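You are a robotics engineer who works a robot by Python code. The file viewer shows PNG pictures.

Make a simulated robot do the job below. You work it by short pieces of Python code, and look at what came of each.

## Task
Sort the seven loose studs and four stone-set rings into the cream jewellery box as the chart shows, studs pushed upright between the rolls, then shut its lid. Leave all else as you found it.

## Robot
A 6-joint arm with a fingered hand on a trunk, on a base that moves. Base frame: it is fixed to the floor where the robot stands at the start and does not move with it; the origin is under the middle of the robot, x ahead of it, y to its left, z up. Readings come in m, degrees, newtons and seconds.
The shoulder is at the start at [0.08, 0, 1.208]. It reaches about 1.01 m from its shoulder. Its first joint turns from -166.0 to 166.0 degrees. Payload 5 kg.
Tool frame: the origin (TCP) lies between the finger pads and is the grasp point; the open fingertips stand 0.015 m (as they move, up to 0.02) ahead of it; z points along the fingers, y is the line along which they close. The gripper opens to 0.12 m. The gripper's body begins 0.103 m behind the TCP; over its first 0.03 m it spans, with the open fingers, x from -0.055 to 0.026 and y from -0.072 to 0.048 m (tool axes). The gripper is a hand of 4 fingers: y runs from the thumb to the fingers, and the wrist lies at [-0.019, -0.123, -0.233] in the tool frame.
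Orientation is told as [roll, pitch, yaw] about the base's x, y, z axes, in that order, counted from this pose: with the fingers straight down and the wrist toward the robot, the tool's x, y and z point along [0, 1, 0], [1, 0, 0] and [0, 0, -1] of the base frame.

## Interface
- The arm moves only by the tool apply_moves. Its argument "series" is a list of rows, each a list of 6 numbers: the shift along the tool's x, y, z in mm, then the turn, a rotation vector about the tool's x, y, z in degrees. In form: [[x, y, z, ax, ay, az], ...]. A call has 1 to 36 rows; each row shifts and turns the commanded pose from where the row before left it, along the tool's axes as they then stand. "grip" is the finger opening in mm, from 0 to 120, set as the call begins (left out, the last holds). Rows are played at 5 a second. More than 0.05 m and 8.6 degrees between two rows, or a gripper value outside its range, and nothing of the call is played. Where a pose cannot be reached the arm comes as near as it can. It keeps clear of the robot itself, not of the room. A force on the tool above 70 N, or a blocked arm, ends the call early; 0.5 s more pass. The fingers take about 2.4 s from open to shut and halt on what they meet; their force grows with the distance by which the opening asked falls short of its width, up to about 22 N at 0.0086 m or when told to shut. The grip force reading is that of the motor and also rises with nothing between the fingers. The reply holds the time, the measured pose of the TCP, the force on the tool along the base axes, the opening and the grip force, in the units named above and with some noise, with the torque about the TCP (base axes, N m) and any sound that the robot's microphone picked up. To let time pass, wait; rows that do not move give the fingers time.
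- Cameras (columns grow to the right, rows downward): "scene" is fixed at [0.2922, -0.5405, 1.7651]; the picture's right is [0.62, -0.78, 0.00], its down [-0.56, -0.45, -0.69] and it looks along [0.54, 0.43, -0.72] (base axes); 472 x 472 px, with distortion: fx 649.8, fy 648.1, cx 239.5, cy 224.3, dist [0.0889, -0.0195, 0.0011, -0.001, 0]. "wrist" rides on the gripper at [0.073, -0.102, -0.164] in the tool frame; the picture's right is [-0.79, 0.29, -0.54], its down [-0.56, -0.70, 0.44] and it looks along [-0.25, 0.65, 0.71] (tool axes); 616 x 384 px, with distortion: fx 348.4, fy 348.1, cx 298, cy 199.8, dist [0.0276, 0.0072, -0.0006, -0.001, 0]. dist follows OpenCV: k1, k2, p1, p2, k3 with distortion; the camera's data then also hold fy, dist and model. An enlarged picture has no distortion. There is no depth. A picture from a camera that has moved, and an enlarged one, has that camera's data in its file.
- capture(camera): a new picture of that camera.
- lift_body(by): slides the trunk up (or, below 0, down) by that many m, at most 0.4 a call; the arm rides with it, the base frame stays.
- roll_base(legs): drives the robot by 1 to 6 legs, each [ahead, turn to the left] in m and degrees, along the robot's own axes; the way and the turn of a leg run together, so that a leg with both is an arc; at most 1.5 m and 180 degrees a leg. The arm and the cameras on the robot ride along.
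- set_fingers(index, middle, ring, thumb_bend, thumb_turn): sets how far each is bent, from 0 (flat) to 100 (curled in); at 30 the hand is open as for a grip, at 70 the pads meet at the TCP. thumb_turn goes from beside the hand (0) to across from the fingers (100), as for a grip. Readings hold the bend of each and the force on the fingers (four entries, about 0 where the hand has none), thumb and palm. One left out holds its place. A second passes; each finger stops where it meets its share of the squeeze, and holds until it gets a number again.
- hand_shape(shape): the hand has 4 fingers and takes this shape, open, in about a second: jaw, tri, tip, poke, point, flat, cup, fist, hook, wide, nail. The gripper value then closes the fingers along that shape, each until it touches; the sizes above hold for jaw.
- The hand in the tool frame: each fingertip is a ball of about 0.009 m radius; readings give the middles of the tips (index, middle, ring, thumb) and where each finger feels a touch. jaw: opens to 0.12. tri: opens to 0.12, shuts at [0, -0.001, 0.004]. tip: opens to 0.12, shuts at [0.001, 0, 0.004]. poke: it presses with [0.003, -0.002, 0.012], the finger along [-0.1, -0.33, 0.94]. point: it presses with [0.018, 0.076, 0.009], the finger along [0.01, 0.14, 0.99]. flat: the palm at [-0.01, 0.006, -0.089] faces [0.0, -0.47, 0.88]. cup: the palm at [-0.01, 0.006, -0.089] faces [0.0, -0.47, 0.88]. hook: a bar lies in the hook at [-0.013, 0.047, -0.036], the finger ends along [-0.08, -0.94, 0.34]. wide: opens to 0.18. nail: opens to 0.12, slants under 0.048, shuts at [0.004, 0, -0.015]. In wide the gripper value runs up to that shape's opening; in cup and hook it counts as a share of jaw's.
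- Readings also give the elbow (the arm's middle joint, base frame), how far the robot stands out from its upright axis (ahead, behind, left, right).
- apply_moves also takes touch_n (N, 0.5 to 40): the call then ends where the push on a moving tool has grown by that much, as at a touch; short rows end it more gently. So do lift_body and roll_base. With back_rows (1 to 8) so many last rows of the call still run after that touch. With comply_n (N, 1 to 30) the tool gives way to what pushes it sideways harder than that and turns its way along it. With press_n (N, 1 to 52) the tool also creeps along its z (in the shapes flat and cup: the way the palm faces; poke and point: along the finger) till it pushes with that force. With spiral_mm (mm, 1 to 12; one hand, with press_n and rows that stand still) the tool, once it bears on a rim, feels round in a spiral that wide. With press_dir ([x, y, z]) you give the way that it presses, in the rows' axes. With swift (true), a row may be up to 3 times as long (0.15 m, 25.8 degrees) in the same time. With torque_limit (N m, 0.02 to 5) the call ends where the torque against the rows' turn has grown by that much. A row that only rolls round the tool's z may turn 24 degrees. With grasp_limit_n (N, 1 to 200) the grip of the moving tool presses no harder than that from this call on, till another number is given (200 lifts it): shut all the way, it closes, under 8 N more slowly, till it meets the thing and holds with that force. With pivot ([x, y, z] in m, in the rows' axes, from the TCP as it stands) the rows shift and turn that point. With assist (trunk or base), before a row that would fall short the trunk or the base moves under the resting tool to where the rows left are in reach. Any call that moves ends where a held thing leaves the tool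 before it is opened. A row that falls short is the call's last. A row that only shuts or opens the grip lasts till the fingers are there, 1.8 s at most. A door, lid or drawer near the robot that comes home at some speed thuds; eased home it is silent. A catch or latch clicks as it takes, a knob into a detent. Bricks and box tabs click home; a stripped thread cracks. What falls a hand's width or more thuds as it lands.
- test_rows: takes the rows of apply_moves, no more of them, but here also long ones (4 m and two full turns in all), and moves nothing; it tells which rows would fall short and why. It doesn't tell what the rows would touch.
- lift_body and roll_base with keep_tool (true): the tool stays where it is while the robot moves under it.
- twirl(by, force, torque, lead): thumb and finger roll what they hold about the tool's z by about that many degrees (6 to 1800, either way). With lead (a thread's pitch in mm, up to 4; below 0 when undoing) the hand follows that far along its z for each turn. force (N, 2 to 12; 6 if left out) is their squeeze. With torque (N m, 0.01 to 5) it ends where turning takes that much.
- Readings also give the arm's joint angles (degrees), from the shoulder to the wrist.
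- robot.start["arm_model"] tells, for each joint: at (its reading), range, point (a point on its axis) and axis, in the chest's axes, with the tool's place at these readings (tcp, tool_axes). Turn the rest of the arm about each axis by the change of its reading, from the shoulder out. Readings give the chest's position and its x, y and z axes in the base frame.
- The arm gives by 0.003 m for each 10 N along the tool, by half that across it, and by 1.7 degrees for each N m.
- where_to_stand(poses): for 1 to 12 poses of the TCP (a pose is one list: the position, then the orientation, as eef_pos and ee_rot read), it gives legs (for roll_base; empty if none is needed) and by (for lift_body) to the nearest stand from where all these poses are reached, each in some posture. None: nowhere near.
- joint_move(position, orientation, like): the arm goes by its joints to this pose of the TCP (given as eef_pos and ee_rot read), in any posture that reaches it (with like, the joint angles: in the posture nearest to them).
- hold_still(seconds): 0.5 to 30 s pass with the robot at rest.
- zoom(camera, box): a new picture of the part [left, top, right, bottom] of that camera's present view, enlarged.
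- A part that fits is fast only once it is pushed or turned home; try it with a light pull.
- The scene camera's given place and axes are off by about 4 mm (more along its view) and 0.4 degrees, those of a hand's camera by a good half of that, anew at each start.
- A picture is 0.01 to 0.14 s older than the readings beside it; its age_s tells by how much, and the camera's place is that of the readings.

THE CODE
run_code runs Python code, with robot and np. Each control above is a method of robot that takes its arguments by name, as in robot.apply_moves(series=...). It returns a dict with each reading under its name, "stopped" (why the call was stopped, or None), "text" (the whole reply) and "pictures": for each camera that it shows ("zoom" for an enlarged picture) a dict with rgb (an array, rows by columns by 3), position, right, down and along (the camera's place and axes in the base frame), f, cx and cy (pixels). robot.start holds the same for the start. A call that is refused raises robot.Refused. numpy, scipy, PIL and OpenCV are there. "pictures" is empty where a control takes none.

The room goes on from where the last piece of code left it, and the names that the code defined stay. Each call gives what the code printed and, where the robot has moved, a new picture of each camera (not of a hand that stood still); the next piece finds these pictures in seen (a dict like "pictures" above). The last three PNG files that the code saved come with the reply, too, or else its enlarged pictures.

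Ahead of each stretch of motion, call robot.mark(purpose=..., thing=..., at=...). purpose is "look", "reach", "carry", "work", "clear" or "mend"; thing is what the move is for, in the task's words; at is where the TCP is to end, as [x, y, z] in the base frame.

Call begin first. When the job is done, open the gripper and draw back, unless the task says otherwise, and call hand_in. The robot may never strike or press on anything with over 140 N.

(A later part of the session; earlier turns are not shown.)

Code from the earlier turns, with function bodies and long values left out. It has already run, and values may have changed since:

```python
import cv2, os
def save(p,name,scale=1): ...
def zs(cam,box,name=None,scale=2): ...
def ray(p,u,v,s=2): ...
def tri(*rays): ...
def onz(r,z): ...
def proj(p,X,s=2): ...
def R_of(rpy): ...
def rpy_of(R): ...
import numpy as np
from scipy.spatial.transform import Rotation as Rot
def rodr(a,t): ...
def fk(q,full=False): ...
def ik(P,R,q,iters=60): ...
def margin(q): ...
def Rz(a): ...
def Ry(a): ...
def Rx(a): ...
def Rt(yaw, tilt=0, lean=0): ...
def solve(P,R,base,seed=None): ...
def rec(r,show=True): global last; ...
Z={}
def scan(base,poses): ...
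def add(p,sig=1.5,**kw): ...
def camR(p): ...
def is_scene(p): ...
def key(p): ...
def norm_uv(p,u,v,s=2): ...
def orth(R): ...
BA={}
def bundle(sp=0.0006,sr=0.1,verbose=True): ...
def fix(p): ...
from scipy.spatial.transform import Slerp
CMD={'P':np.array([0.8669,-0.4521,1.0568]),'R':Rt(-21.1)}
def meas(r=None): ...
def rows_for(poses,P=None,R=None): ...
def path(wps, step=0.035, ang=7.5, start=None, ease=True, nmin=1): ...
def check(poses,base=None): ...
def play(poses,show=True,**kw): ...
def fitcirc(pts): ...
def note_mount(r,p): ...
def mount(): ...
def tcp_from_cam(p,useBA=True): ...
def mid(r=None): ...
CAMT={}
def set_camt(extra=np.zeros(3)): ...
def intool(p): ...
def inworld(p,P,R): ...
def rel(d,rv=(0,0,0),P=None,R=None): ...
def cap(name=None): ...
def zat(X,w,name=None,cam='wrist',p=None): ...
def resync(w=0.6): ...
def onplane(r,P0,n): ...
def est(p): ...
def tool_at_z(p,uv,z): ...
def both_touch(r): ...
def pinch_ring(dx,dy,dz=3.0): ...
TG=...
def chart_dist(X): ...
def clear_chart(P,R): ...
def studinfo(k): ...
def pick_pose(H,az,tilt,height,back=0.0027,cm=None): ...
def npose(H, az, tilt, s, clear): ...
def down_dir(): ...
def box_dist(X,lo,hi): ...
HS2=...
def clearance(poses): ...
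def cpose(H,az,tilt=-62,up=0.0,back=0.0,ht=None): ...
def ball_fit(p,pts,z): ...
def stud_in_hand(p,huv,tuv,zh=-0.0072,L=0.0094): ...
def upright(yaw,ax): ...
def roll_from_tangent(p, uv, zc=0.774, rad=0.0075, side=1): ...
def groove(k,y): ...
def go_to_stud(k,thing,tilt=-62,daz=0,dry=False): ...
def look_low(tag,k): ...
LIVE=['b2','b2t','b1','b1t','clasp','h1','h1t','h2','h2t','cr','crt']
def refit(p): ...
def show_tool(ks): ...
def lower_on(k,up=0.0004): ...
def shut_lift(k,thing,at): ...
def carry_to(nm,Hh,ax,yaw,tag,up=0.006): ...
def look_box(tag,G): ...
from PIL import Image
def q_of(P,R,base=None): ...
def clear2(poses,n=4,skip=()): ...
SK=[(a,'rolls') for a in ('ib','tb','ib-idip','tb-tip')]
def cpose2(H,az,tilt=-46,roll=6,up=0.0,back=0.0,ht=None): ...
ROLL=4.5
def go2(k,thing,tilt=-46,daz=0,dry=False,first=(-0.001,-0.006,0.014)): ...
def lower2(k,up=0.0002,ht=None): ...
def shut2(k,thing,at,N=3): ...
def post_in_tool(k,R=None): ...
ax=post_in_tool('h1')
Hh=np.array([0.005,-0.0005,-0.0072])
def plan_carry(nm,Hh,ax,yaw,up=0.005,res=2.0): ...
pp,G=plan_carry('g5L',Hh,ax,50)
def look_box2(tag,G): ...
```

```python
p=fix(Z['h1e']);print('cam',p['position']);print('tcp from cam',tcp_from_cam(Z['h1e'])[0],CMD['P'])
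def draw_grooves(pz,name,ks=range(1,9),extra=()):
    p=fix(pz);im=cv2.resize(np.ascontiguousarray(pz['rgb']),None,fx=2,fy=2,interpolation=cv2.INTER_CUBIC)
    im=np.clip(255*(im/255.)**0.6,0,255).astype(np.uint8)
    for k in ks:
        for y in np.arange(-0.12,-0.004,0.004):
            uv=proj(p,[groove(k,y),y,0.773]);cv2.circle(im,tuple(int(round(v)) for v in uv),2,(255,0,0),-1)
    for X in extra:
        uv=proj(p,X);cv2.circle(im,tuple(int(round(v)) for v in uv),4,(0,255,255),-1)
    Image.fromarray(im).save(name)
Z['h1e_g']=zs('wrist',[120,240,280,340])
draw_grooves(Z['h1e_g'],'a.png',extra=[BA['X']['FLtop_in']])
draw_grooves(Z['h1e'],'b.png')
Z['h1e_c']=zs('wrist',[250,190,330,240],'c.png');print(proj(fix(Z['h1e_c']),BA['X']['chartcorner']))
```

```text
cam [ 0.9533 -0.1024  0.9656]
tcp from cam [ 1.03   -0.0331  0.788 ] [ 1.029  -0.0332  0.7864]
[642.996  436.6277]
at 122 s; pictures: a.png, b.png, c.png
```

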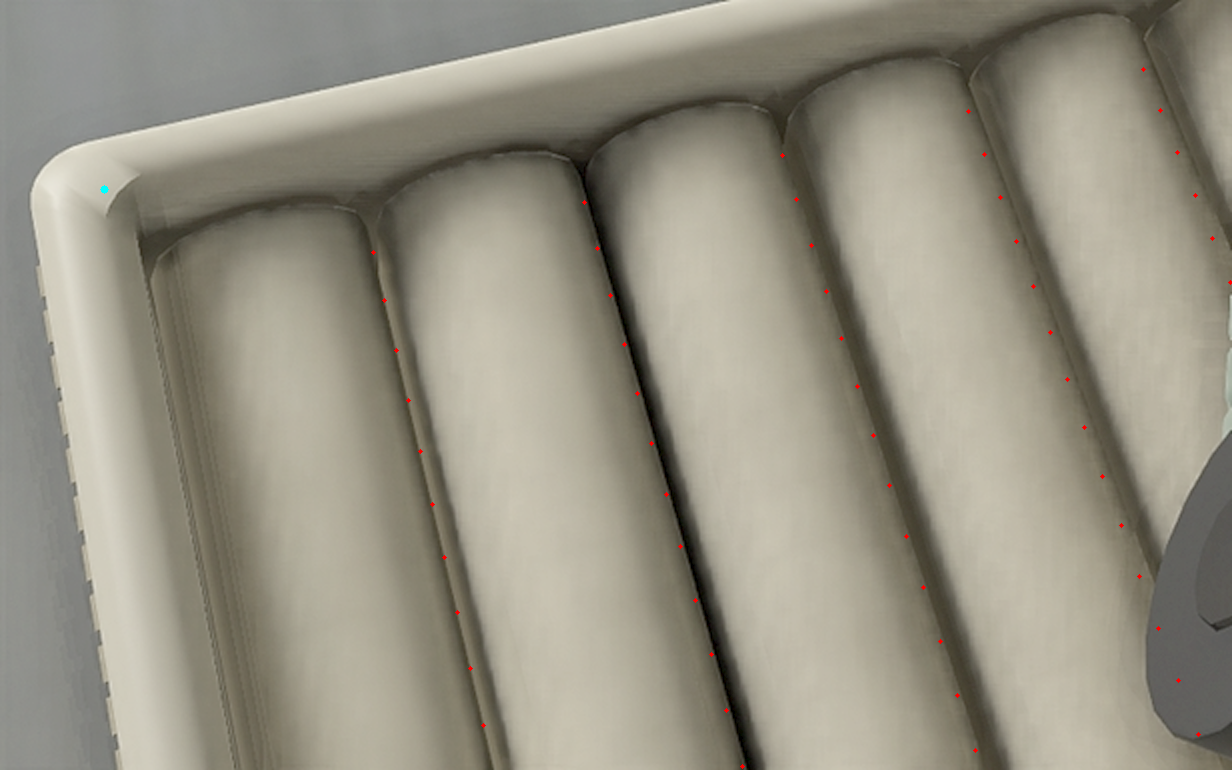

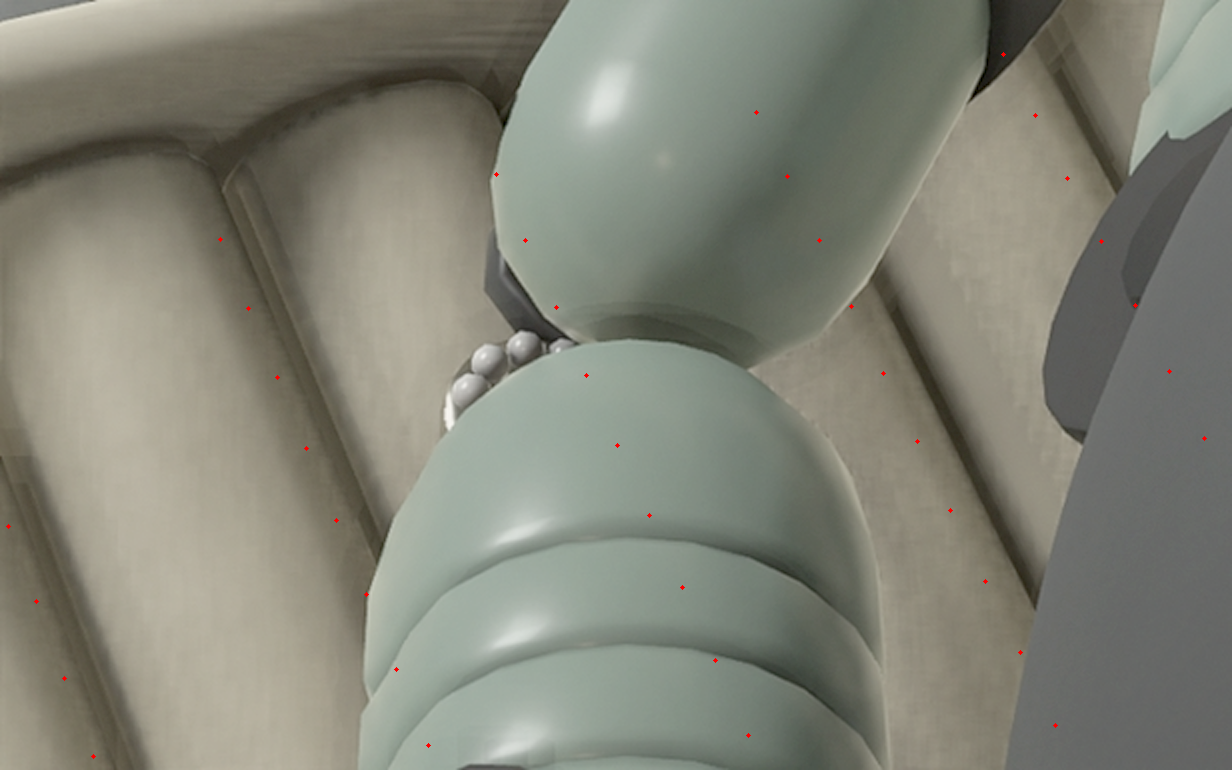

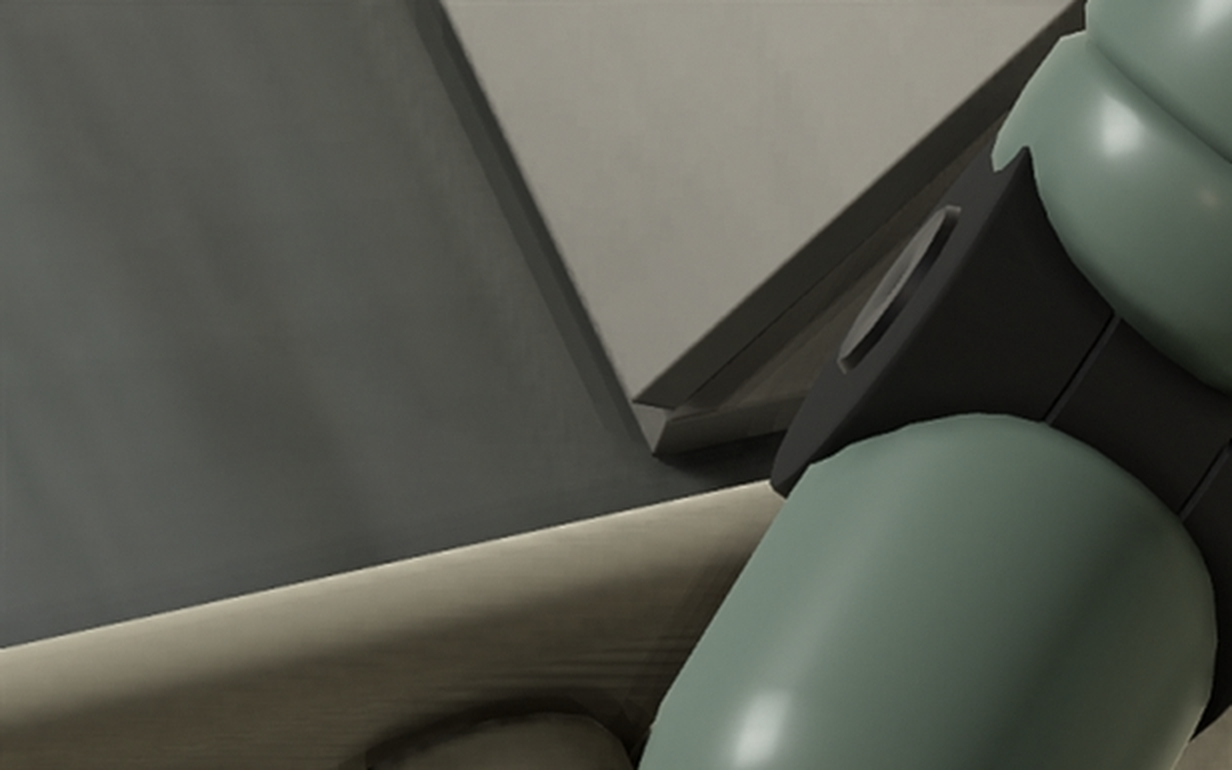

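```python
from scipy.ndimage import map_coordinates
def groove_prof(pz,ks,ys,name='a.png',half=0.003):
    p=fix(pz);g=pz['rgb'].astype(float).mean(2);xs=np.arange(-half,half+1e-6,0.0001);out={}
    im=np.full((60*len(ks)+10,len(xs)*10,3),255,np.uint8)
    for i,k in enumerate(ks):
        pr=[]
        for y in ys:
            uv=np.array([proj(p,[groove(k,y)+dx,y,0.773],1) for dx in xs])
            if uv.min()<0 or uv[:,0].max()>g.shape[1]-1 or uv[:,1].max()>g.shape[0]-1: continue
            pr.append(map_coordinates(g,[uv[:,1],uv[:,0]],order=1))
        if not pr: continue
        pr=np.mean(pr,0);out[k]=pr
        th=np.arctan2(groove(k,ys[0])-p['position'][0],p['position'][2]-0.773);exp=np.sign(th)*(0.0075/np.cos(th)-0.00765)
        print(k,'expected edge %.2f'%(exp*1e3),'th %.0f'%np.degrees(th),' '.join('%d'%v for v in pr[::2]))
    print('x:',' '.join('%.1f'%(v*1e3) for v in xs[::2]))
    return out
o=groove_prof(Z['h1e_g'],[1,2,3,4,5],np.arange(-0.034,-0.012,0.001))
o=groove_prof(Z['h1e'],[5],np.arange(-0.02,-0.008,0.001))
o=groove_prof(Z['h1e'],[7],np.arange(-0.034,-0.024,0.001))
```

```text
1 expected edge -0.13 th 4 89 86 83 81 79 77 76 74 73 70 62 55 48 37 30 54 69 61 47 40 40 60 89 104 115 123 129 133 136 138 140
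2 expected edge -0.07 th 8 99 94 90 85 82 79 76 74 71 69 64 58 54 48 40 35 19 1 4 11 21 32 53 80 97 109 117 123 128 131 134
3 expected edge 0.04 th 13 105 101 96 91 86 82 78 74 72 69 68 66 61 55 49 44 36 27 26 25 24 27 31 40 51 67 85 100 109 118 125
4 expected edge 0.19 th 17 113 111 109 106 103 98 93 88 84 79 74 71 68 64 62 56 51 45 38 37 40 38 36 36 38 46 60 74 88 99 106
5 expected edge 0.38 th 21 111 110 108 107 105 102 98 94 89 84 78 74 69 66 62 59 56 51 46 38 35 39 37 36 36 38 44 56 66 74 83
x: -3.0 -2.8 -2.6 -2.4 -2.2 -2.0 -1.8 -1.6 -1.4 -1.2 -1.0 -0.8 -0.6 -0.4 -0.2 -0.0 0.2 0.4 0.6 0.8 1.0 1.2 1.4 1.6 1.8 2.0 2.2 2.4 2.6 2.8 3.0
5 expected edge 0.38 th 21 102 101 99 97 95 93 90 86 81 75 69 65 61 58 55 54 52 50 45 38 32 38 35 33 35 49 45 48 53 59 73
x: -3.0 -2.8 -2.6 -2.4 -2.2 -2.0 -1.8 -1.6 -1.4 -1.2 -1.0 -0.8 -0.6 -0.4 -0.2 -0.0 0.2 0.4 0.6 0.8 1.0 1.2 1.4 1.6 1.8 2.0 2.2 2.4 2.6 2.8 3.0
7 expected edge 0.88 th 28 88 87 87 87 88 87 86 86 86 85 85 84 83 81 78 75 72 69 66 64 63 62 57 48 27 16 16 18 28 37 46
x: -3.0 -2.8 -2.6 -2.4 -2.2 -2.0 -1.8 -1.6 -1.4 -1.2 -1.0 -0.8 -0.6 -0.4 -0.2 -0.0 0.2 0.4 0.6 0.8 1.0 1.2 1.4 1.6 1.8 2.0 2.2 2.4 2.6 2.8 3.0
at 122 s; pictures: none, as the robot has not moved
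```

```python
Hh=np.array([0.0049,-0.0003,-0.0073])
Pc,Rc=tcp_from_cam(Z['h1e']);CMD['P'],CMD['R']=Pc-[0,0,0.001],Rc
hd=CMD['P']+Rc@Hh;tp=hd+Rc@ax*0.0094
gx=groove(5,hd[1])+0.0002
print('head',hd,'tip',tp,'slit x',gx)
dx=gx-(0.3*hd[0]+0.7*tp[0]);print('dx mm',dx*1e3)
def insert1(dx,dy,hz=0.7862):
    P,R=CMD['P'].copy(),CMD['R'].copy();hd=P+R@Hh;dz=hz-hd[2]
    robot.mark(purpose='work',thing=THING,at=[round(float(v),4) for v in P+[dx,dy,dz-0.002]])
    r=play([(P+[dx*f,dy*f,dz*g],R) for f,g in ((0.8,0.3),(1,0.62),(1,0.87),(1,1))]);cap()
    return r
THING='halo stud'
r=insert1(dx,0)
Z['h1f']=zs('wrist',[255,230,345,290],'a.png');Z['h1f_s']=zat(G+[0,0,0.006],40,'b.png',cam='scene')
print(proj(fix(Z['h1f_s']),CMD['P']+CMD['R']@Hh))
```

```text
head [ 1.0281 -0.0319  0.7955] tip [ 1.0284 -0.0321  0.7861] slit x 1.0273050154025472
dx mm -1.002616389315092
t 123.0 rows 4 stop None pos [1.0273, -0.0328, 0.7786] err mm [-1.7  0.3  0.9] deg [-0.05  0.12 -0.06] F [-0.2, 0.6, -0.5] open 0.0008 ff [2.9, 0.0, 0.0, 0.2, 2.8, 0.0] chest z 1.3116
  tips [0.0057, 0.0095, -0.0139] [0.0025, -0.011, -0.016] {'touch': [[0.0045, 0.0039, -0.0064], None, None, [0.0051, -0.0053, -0.0059]], "joints allow a turn about the tool's z of": [130.0, -30.0], 'stops so far': 1}
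[462.6111 464.945 ]
at 123 s; pictures: scene, wrist, a.png, b.png
```

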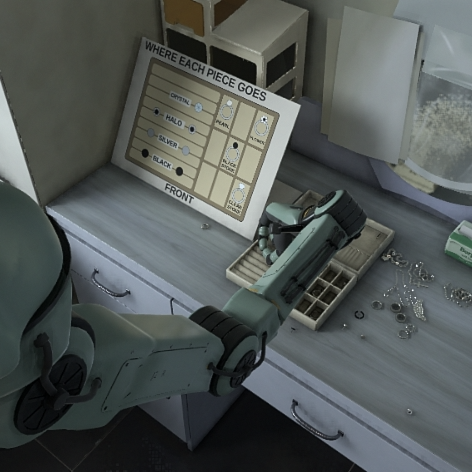

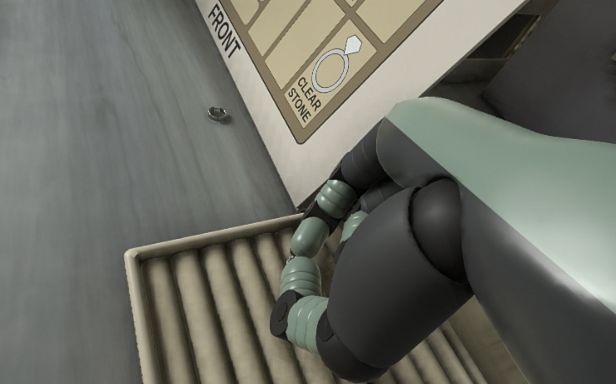

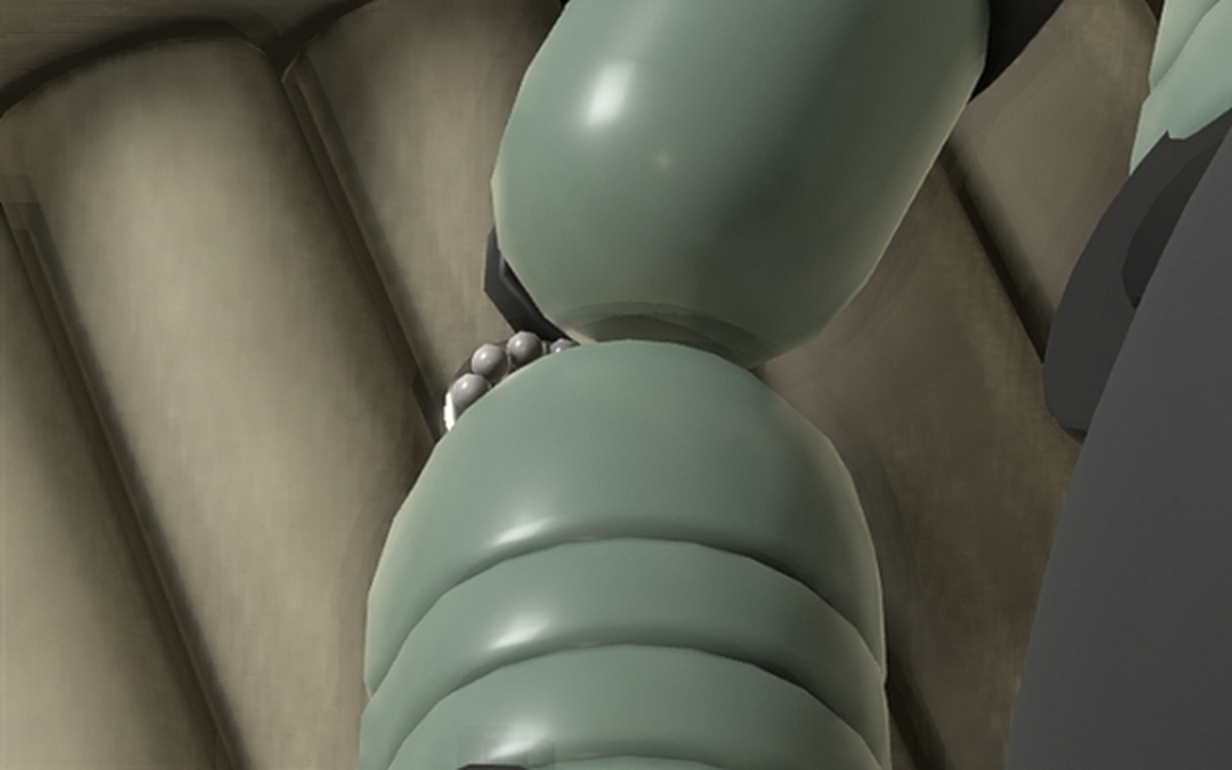

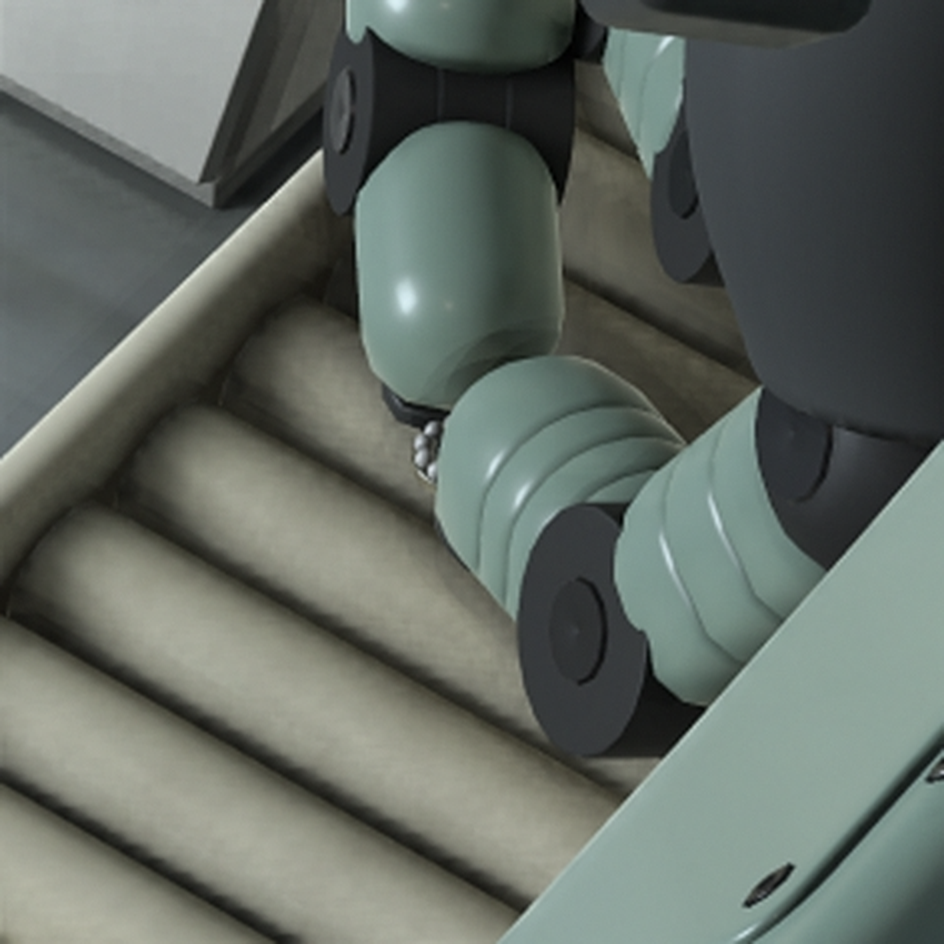

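```python
def cam_from_cmd(pz):
    q=dict(pz);q['position']=CMD['P']+CMD['R']@CAMT['t'];q['right'],q['down'],q['along']=(CMD['R']@CAMT['R']).T;return q
q=cam_from_cmd(Z['h1f'])
for zc in (0.772,0.773,0.774):
    print(zc,[np.round(roll_from_tangent(q,uv,zc=zc)+[0.00765,0],4) for uv in [(284,85),(355,245),(436,432)]])
print('head',CMD['P']+CMD['R']@Hh,'tip',CMD['P']+CMD['R']@(Hh+0.0094*ax))
```

```text
0.772 [array([ 1.0278, -0.0067]), array([ 1.028 , -0.0159]), array([ 1.0282, -0.026 ])]
0.773 [array([ 1.0274, -0.0073]), array([ 1.0276, -0.0163]), array([ 1.0278, -0.0265])]
0.774 [array([ 1.027 , -0.0078]), array([ 1.0272, -0.0168]), array([ 1.0274, -0.0269])]
head [ 1.0271 -0.0319  0.7862] tip [ 1.0274 -0.0321  0.7768]
at 123 s; pictures: none, as the robot has not moved
```

```python
P,R=CMD['P'].copy(),CMD['R'].copy()
r=play([(P+[0.0003,0,-0.0012],R),(P+[0.0003,0,-0.0022],R),(P+[0.0003,0,-0.0026],R),(P+[0.0003,0,-0.0026],R)],press_n=2.5,press_dir=down_dir());cap()
Z['h1g']=zs('wrist',[255,230,345,290],'a.png');Z['h1g_s']=zat(G+[0,0,0.006],40,'b.png',cam='scene')
print(r['text'])
```

```text
t 124.0 rows 4 stop None pos [1.0287, -0.0335, 0.7745] err mm [-0.6 -0.4 -0.6] deg [-0.04 -0.02  0.04] F [-0.3, -0.1, 1.8] open 0.0009 ff [4.7, 0.0, 0.0, 0.0, 3.5, 0.0] chest z 1.3117
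  tips [0.0053, 0.0097, -0.014] [0.0025, -0.011, -0.016] {'touch': [[0.0038, 0.003, -0.0063], None, None, [0.0053, -0.004, -0.007]], "joints allow a turn about the tool's z of": [130.0, -30.0], 'stops so far': 1}
clock: 124.0
eef_pos: [1.0287, -0.0335, 0.7745]
ee_rot: [19.4, -0.4, 49.8]
ft_force: [-0.3, -0.1, 1.8]
wrist_torque: [-0.01, 0.0, -0.01]
opening: 0.0009
finger_force: 3.0
shape: nail
bend: [75.0, 97.0, 99.0, 51.0, 100.0]
finger forces: [4.7, 0.0, 0.0, 0.0, 3.5, 0.0]
fingertips: [[0.0053, 0.0097, -0.014], [-0.0111, -0.0044, -0.0612], [-0.0332, -0.0064, -0.0726], [0.0025, -0.011, -0.016]]
touch: [[0.0038, 0.003, -0.0063], -, -, [0.0053, -0.004, -0.007]]
joint angles: [-22.4, 35.0, 0.0, 59.1, 39.6, -81.4, -43.6]
elbow: [0.6822, -0.2, 1.0004]
joints allow a turn about the tool's z of: [130.0, -30.0]
trunk travel left (down, up): [-0.591, 0.249]
robot x, y, heading: [0.3411, -0.1768, -21.3]
stands out: [0.692, 0.296, 0.439, 0.338]
chest position: [0.3407, -0.1761, 1.3117]
chest axes: [[0.9335, -0.3587, 0.0002], [0.3587, 0.9335, 0.0001], [-0.0002, 0.0, 1.0]]
stops so far: 1
at 124 s; pictures: scene, wrist, a.png, b.png
```

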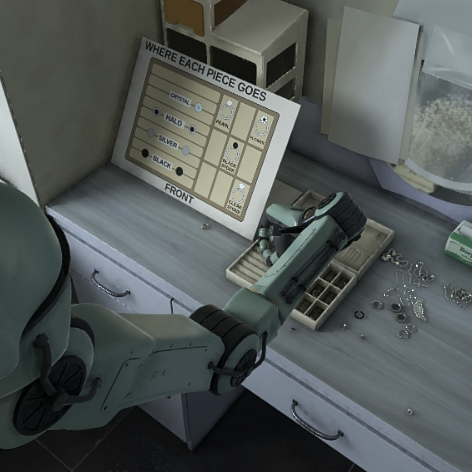

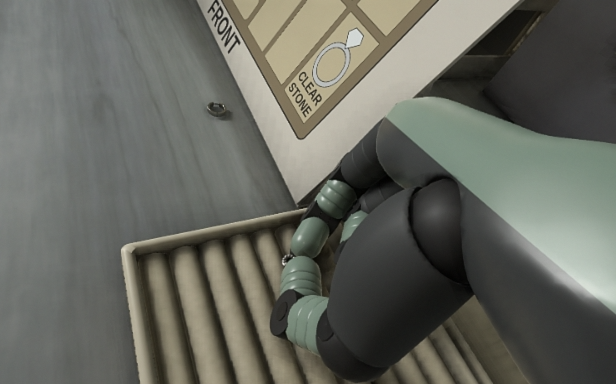

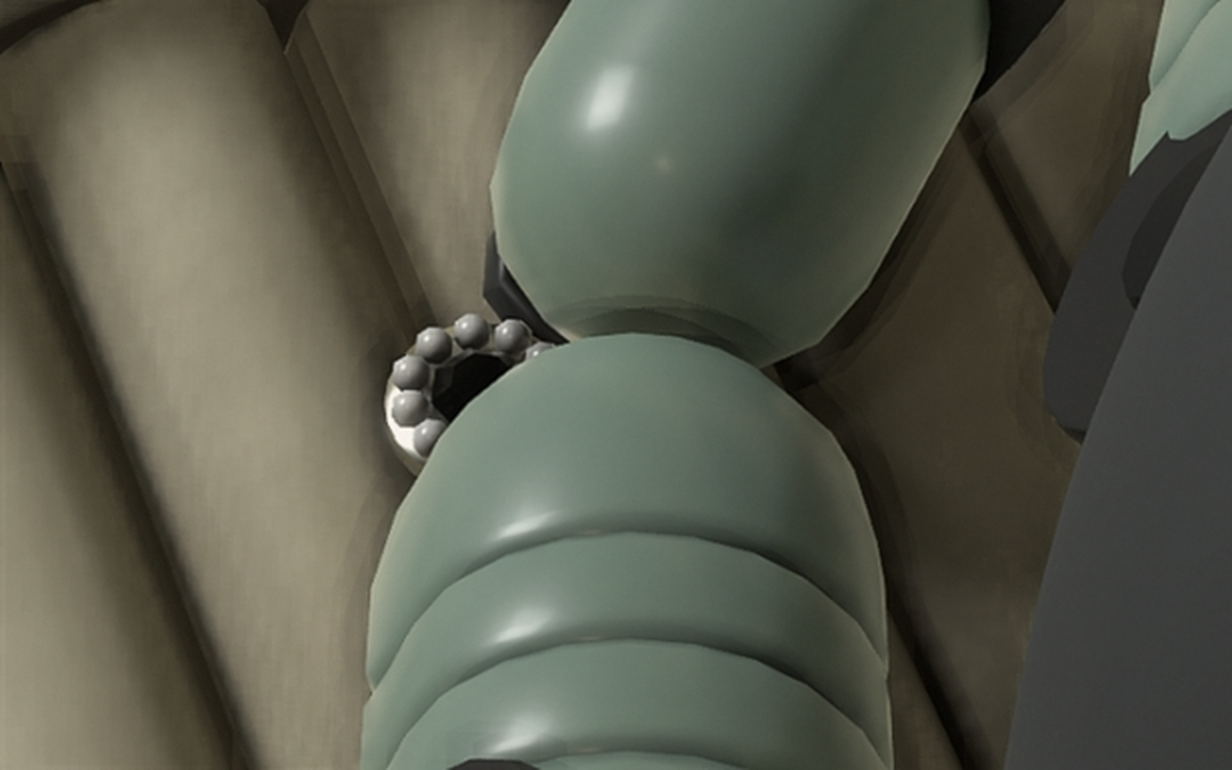

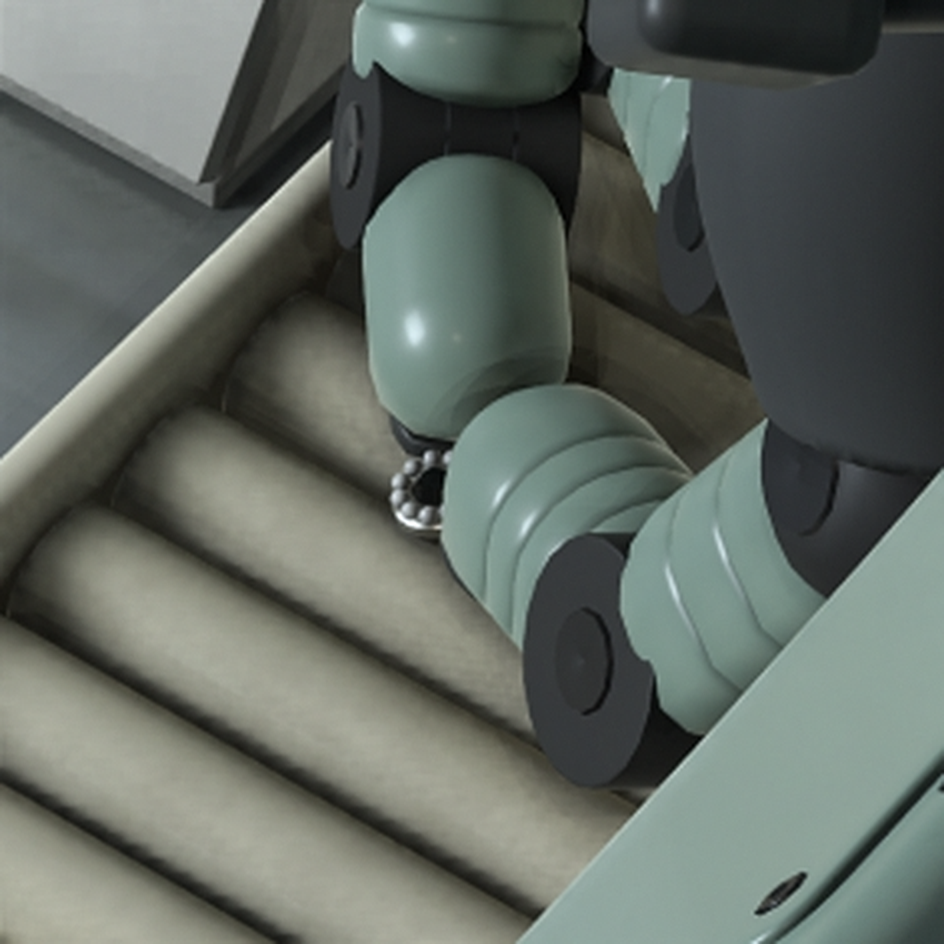

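```python
def release(thing,rise=0.016):
    resync(0.5)
    P,R=CMD['P'].copy(),CMD['R'].copy()
    robot.mark(purpose='clear',thing=thing,at=[round(float(v),4) for v in P+[0,0,rise]])
    r=play([(P+[0,0,dz],R) for dz in (0.0003,0.0006,0.0009,0.001,0.003,0.009,rise)],grip=9);cap()
    return r
r=release('halo stud')
Z['h1h']=zs('wrist',[235,240,325,300],'a.png');Z['h1h_s']=zat(G+[0,0,0.006],40,'b.png',cam='scene')
print(proj(fix(Z['h1h']),G),proj(fix(Z['h1h_s']),G))
```

```text
t 126.7 rows 7 stop None pos [1.0282, -0.0329, 0.7884] err mm [-0.6  0.3 -1.9] deg [-0.1   0.05  0.11] F [-0.2, 0.9, 0.4] open 0.0088 ff [0.1, 0.0, 0.1, 0.1, 0.0, 0.0] chest z 1.3116
  tips [0.0044, 0.0145, -0.0137] [0.0035, -0.0147, -0.0161] {"joints allow a turn about the tool's z of": [140.0, -30.0], 'stops so far': 1}
[755.678  471.7198] [464.0383 511.0866]
at 127 s; pictures: scene, wrist, a.png, b.png
```

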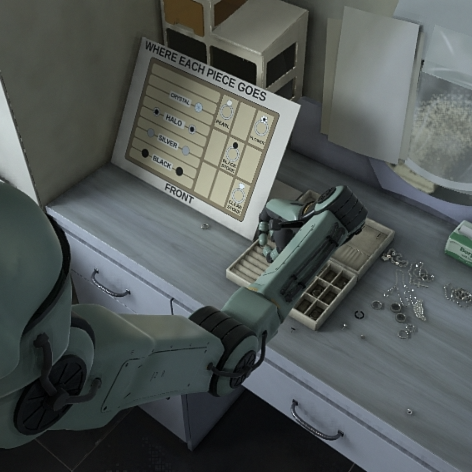

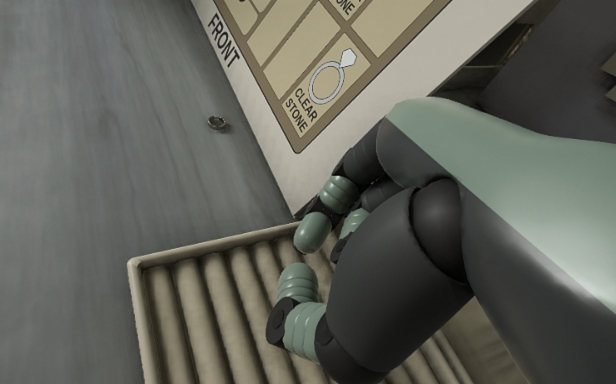

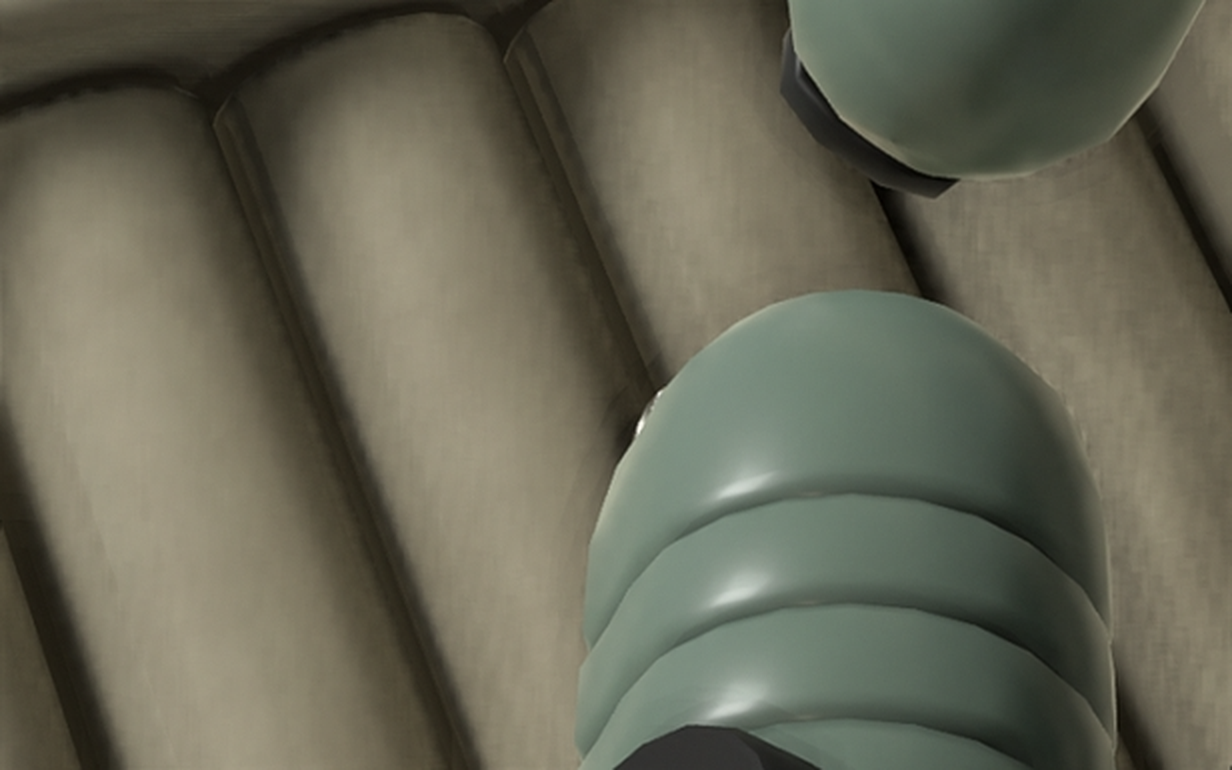

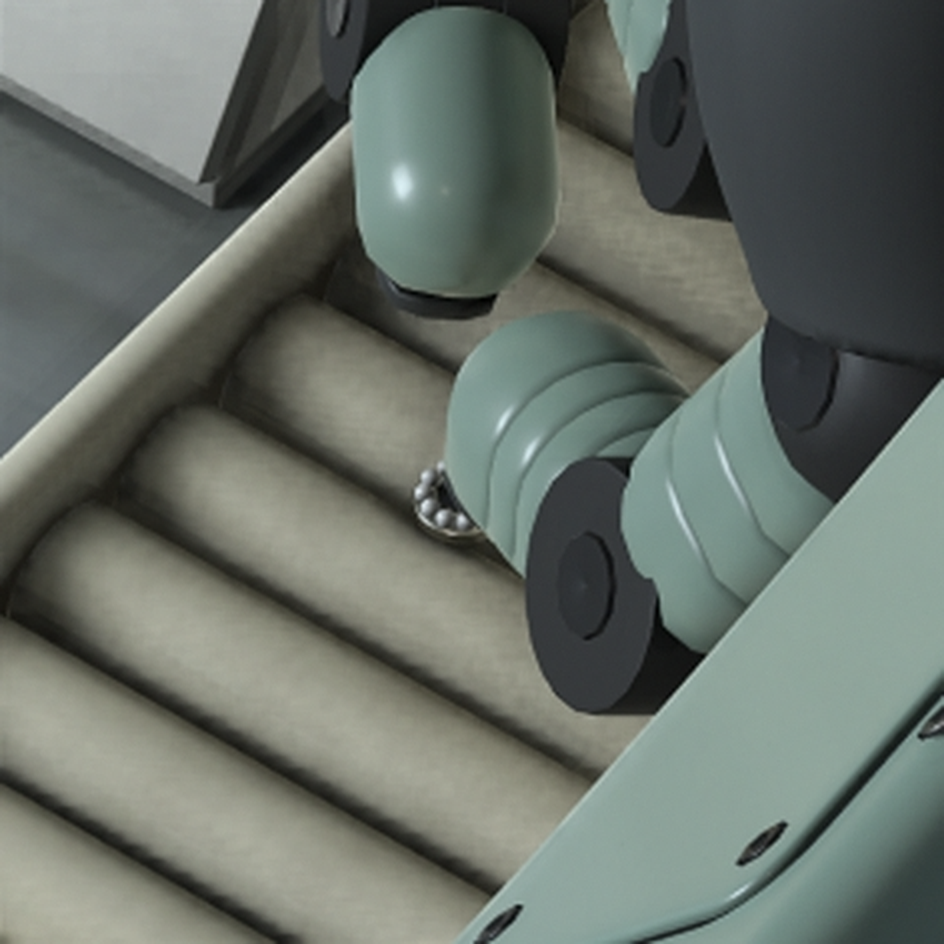

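```python
LIVE[:]=['B2','B2t','b1','b1t','clasp','h2','h2t','cr','crt','S1','S1t','hoop','plate','beaded','wingtip']
def go2(k,thing,tilt=-46,daz=0,dry=False,first=(-0.003,-0.012,0.010),roll=None):
    roll=ROLL if roll is None else roll
    H,az=studinfo(k);az+=daz
    tg,Rg=cpose2(H,az,tilt,roll,up=0.007,back=0.0)
    P,R=CMD['P'],CMD['R'];sl=Slerp([0,1],Rot.from_matrix([R,Rg]))
    m=(P+tg)/2;m[2]=0.808;m2=tg+(P-tg)*0.1;m2[2]=0.792
    pp=path([(P+first,sl(0.04).as_matrix()),(m,sl(0.5).as_matrix()),(m2,sl(0.93).as_matrix()),(tg,Rg)],step=0.038,ang=7.4)
    print(H,az,len(pp),check(pp),clear2(pp,5))
    if dry: return
    robot.mark(purpose='reach',thing=thing,at=[round(float(v),4) for v in cpose2(H,az,tilt,roll)[0]])
    play(pp,grip=12);cap()
    look_low(k+'a',k)
go2('h2','halo stud',dry=True)
P,R=cpose2(*studinfo('h2'),-46,4.5);print(clear2([(P,R)],4),P+R@np.array(HS2['cam'][0]),P+R@np.array(HS2['wrist'][0]))
```

```text
[ 0.9071 -0.4243  0.7647] 7.3609447871231595 12 ('margin 14, max step 12', array([  24.,   19.,   76.,   60., -101., -146.])) [('tb/desk', 7.8), ('tb-tip/desk', 8.3), ('ib/desk', 8.3), ('tip/desk', 9.4), ('ib-idip/desk', 11.0)]
[('tb/desk', 0.8), ('tb-tip/desk', 1.3), ('ib/desk', 1.3), ('tip/desk', 2.4)] [ 0.7488 -0.5539  0.8185] [ 0.7751 -0.5725  0.9287]
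at 127 s; pictures: none, as the robot has not moved
```

```python
go2('h2','halo stud')
Z['sc_H5L']=zat(np.array([1.012,-0.06,0.7805]),60,'c.png',cam='scene')
p=fix(Z['sc_H5L']);print(proj(p,G),proj(p,BA['X']['S3R']))
```

```text
[ 0.9071 -0.4243  0.7647] 7.3609447871231595 12 ('margin 14, max step 12', array([  24.,   19.,   76.,   60., -101., -146.])) [('tb/desk', 7.8), ('tb-tip/desk', 8.3), ('ib/desk', 8.3), ('tip/desk', 9.4), ('ib-idip/desk', 11.0)]
t 129.8 rows 12 stop None pos [0.9151, -0.4209, 0.7662] err mm [-0.   1.5 -3.2] deg [0.01 0.14 0.24] F [0.3, 0.1, 0.0] open 0.011 ff [0.0, 0.1, 0.0, 0.1, 0.0, 0.1] chest z 1.3116
  tips [0.0055, 0.0148, -0.0142] [0.003, -0.0165, -0.0159] {"joints allow a turn about the tool's z of": [120.0, -30.0], 'stops so far': 1}
h2a {'h2': (461, 415), 'h2t': (421, 518), 'plate': (1153, 307)}
h2a_1 {'cr': (728, 402), 'crt': (709, 364), 'S1': (699, 521), 'S1t': (686, 539), 'hoop': (724, 566), 'plate': (729, 738)}
h2a_2 {'h2': (972, 19), 'h2t': (952, 69), 'beaded': (1231, 291), 'wingtip': (1232, 480)}
[372.1255 309.6244] [627.7469 675.0692]
at 130 s; pictures: scene, wrist, a.png, b.png, c.png
```

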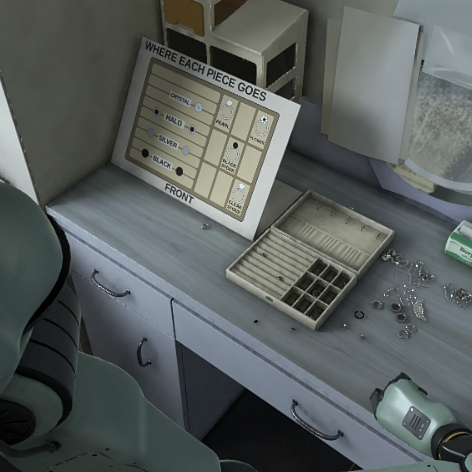

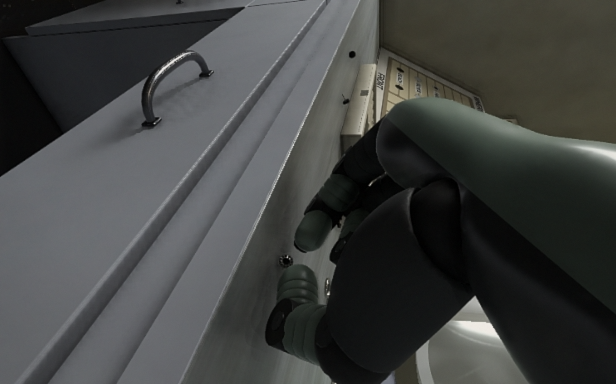

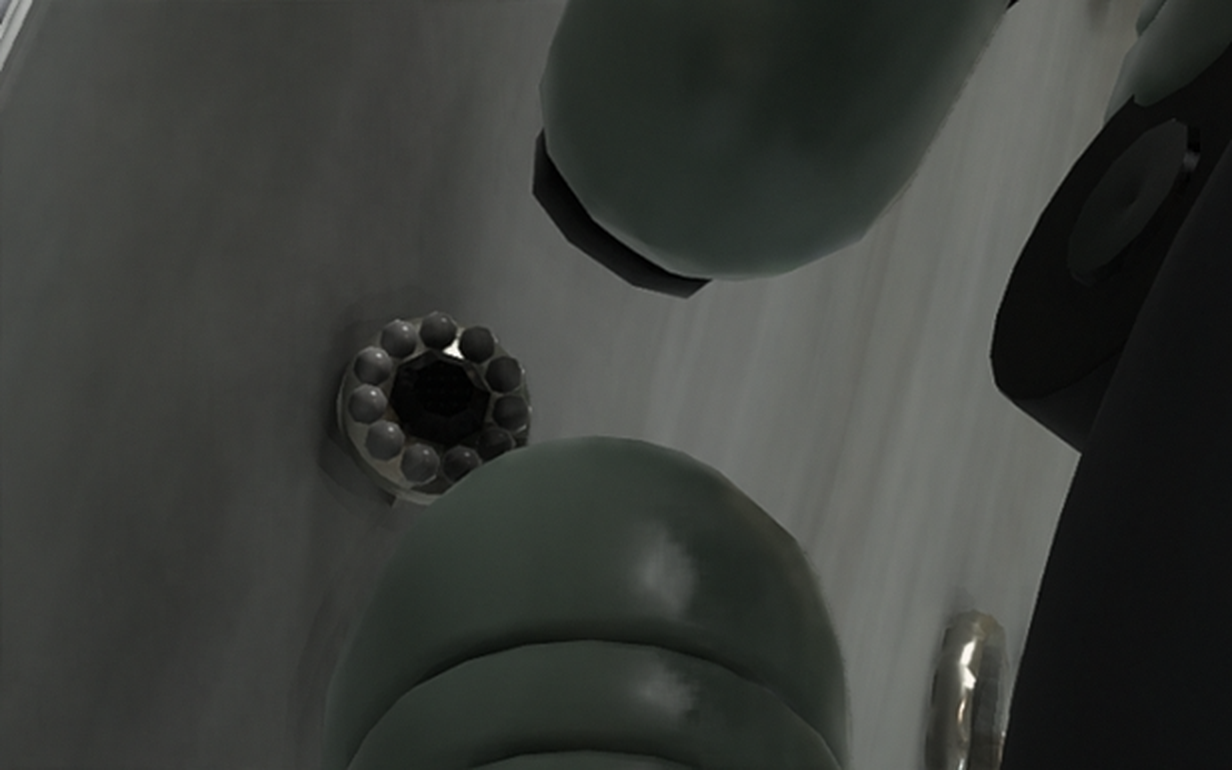

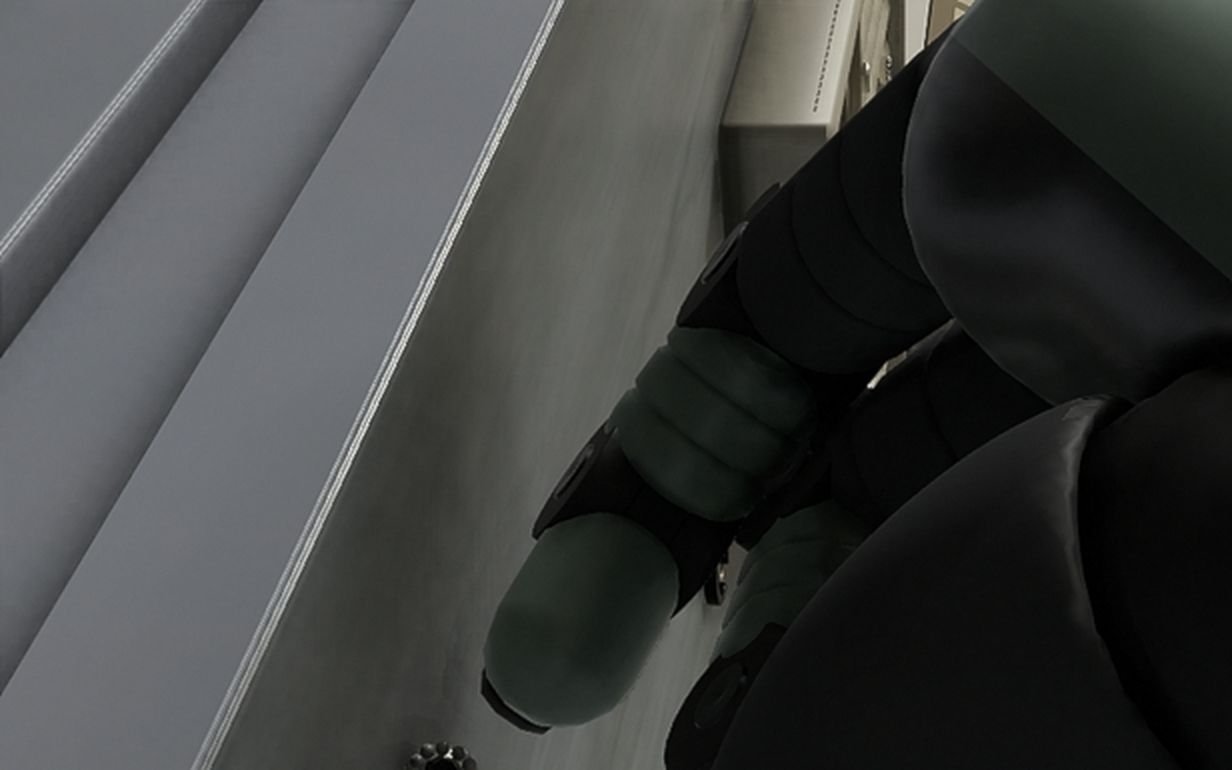

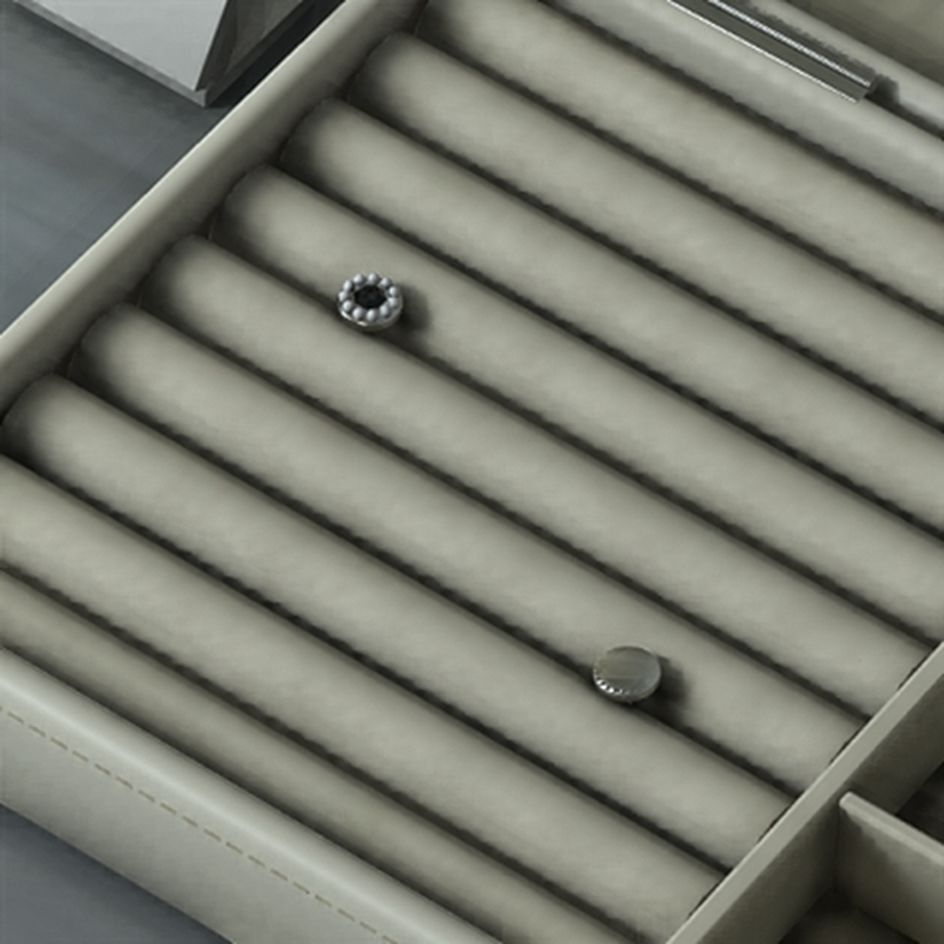

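```python
Z['h2a_3']=zs('wrist',[300,40,420,130],'a.png')
p=fix(Z['h2a_3']);print({f:np.round(proj(p,BA['X'][f])) for f in ['b1','b1t','clasp','B2','B2t','S3R']},proj(p,G))
Z['h2a_4']=zat(np.array([1.012,-0.06,0.7805]),50,'b.png')
p=fix(Z['h2a_4']);print(proj(p,G),proj(p,BA['X']['S3R']))
```

```text
{'b1': array([510., 524.]), 'b1t': array([477., 463.]), 'clasp': array([665., 446.]), 'B2': array([557., 123.]), 'B2t': array([564., 146.]), 'S3R': array([701., 729.])} [726.9207 716.4536]
[659.3281 394.7469] [586.4168 430.2513]
at 130 s; pictures: a.png, b.png
```

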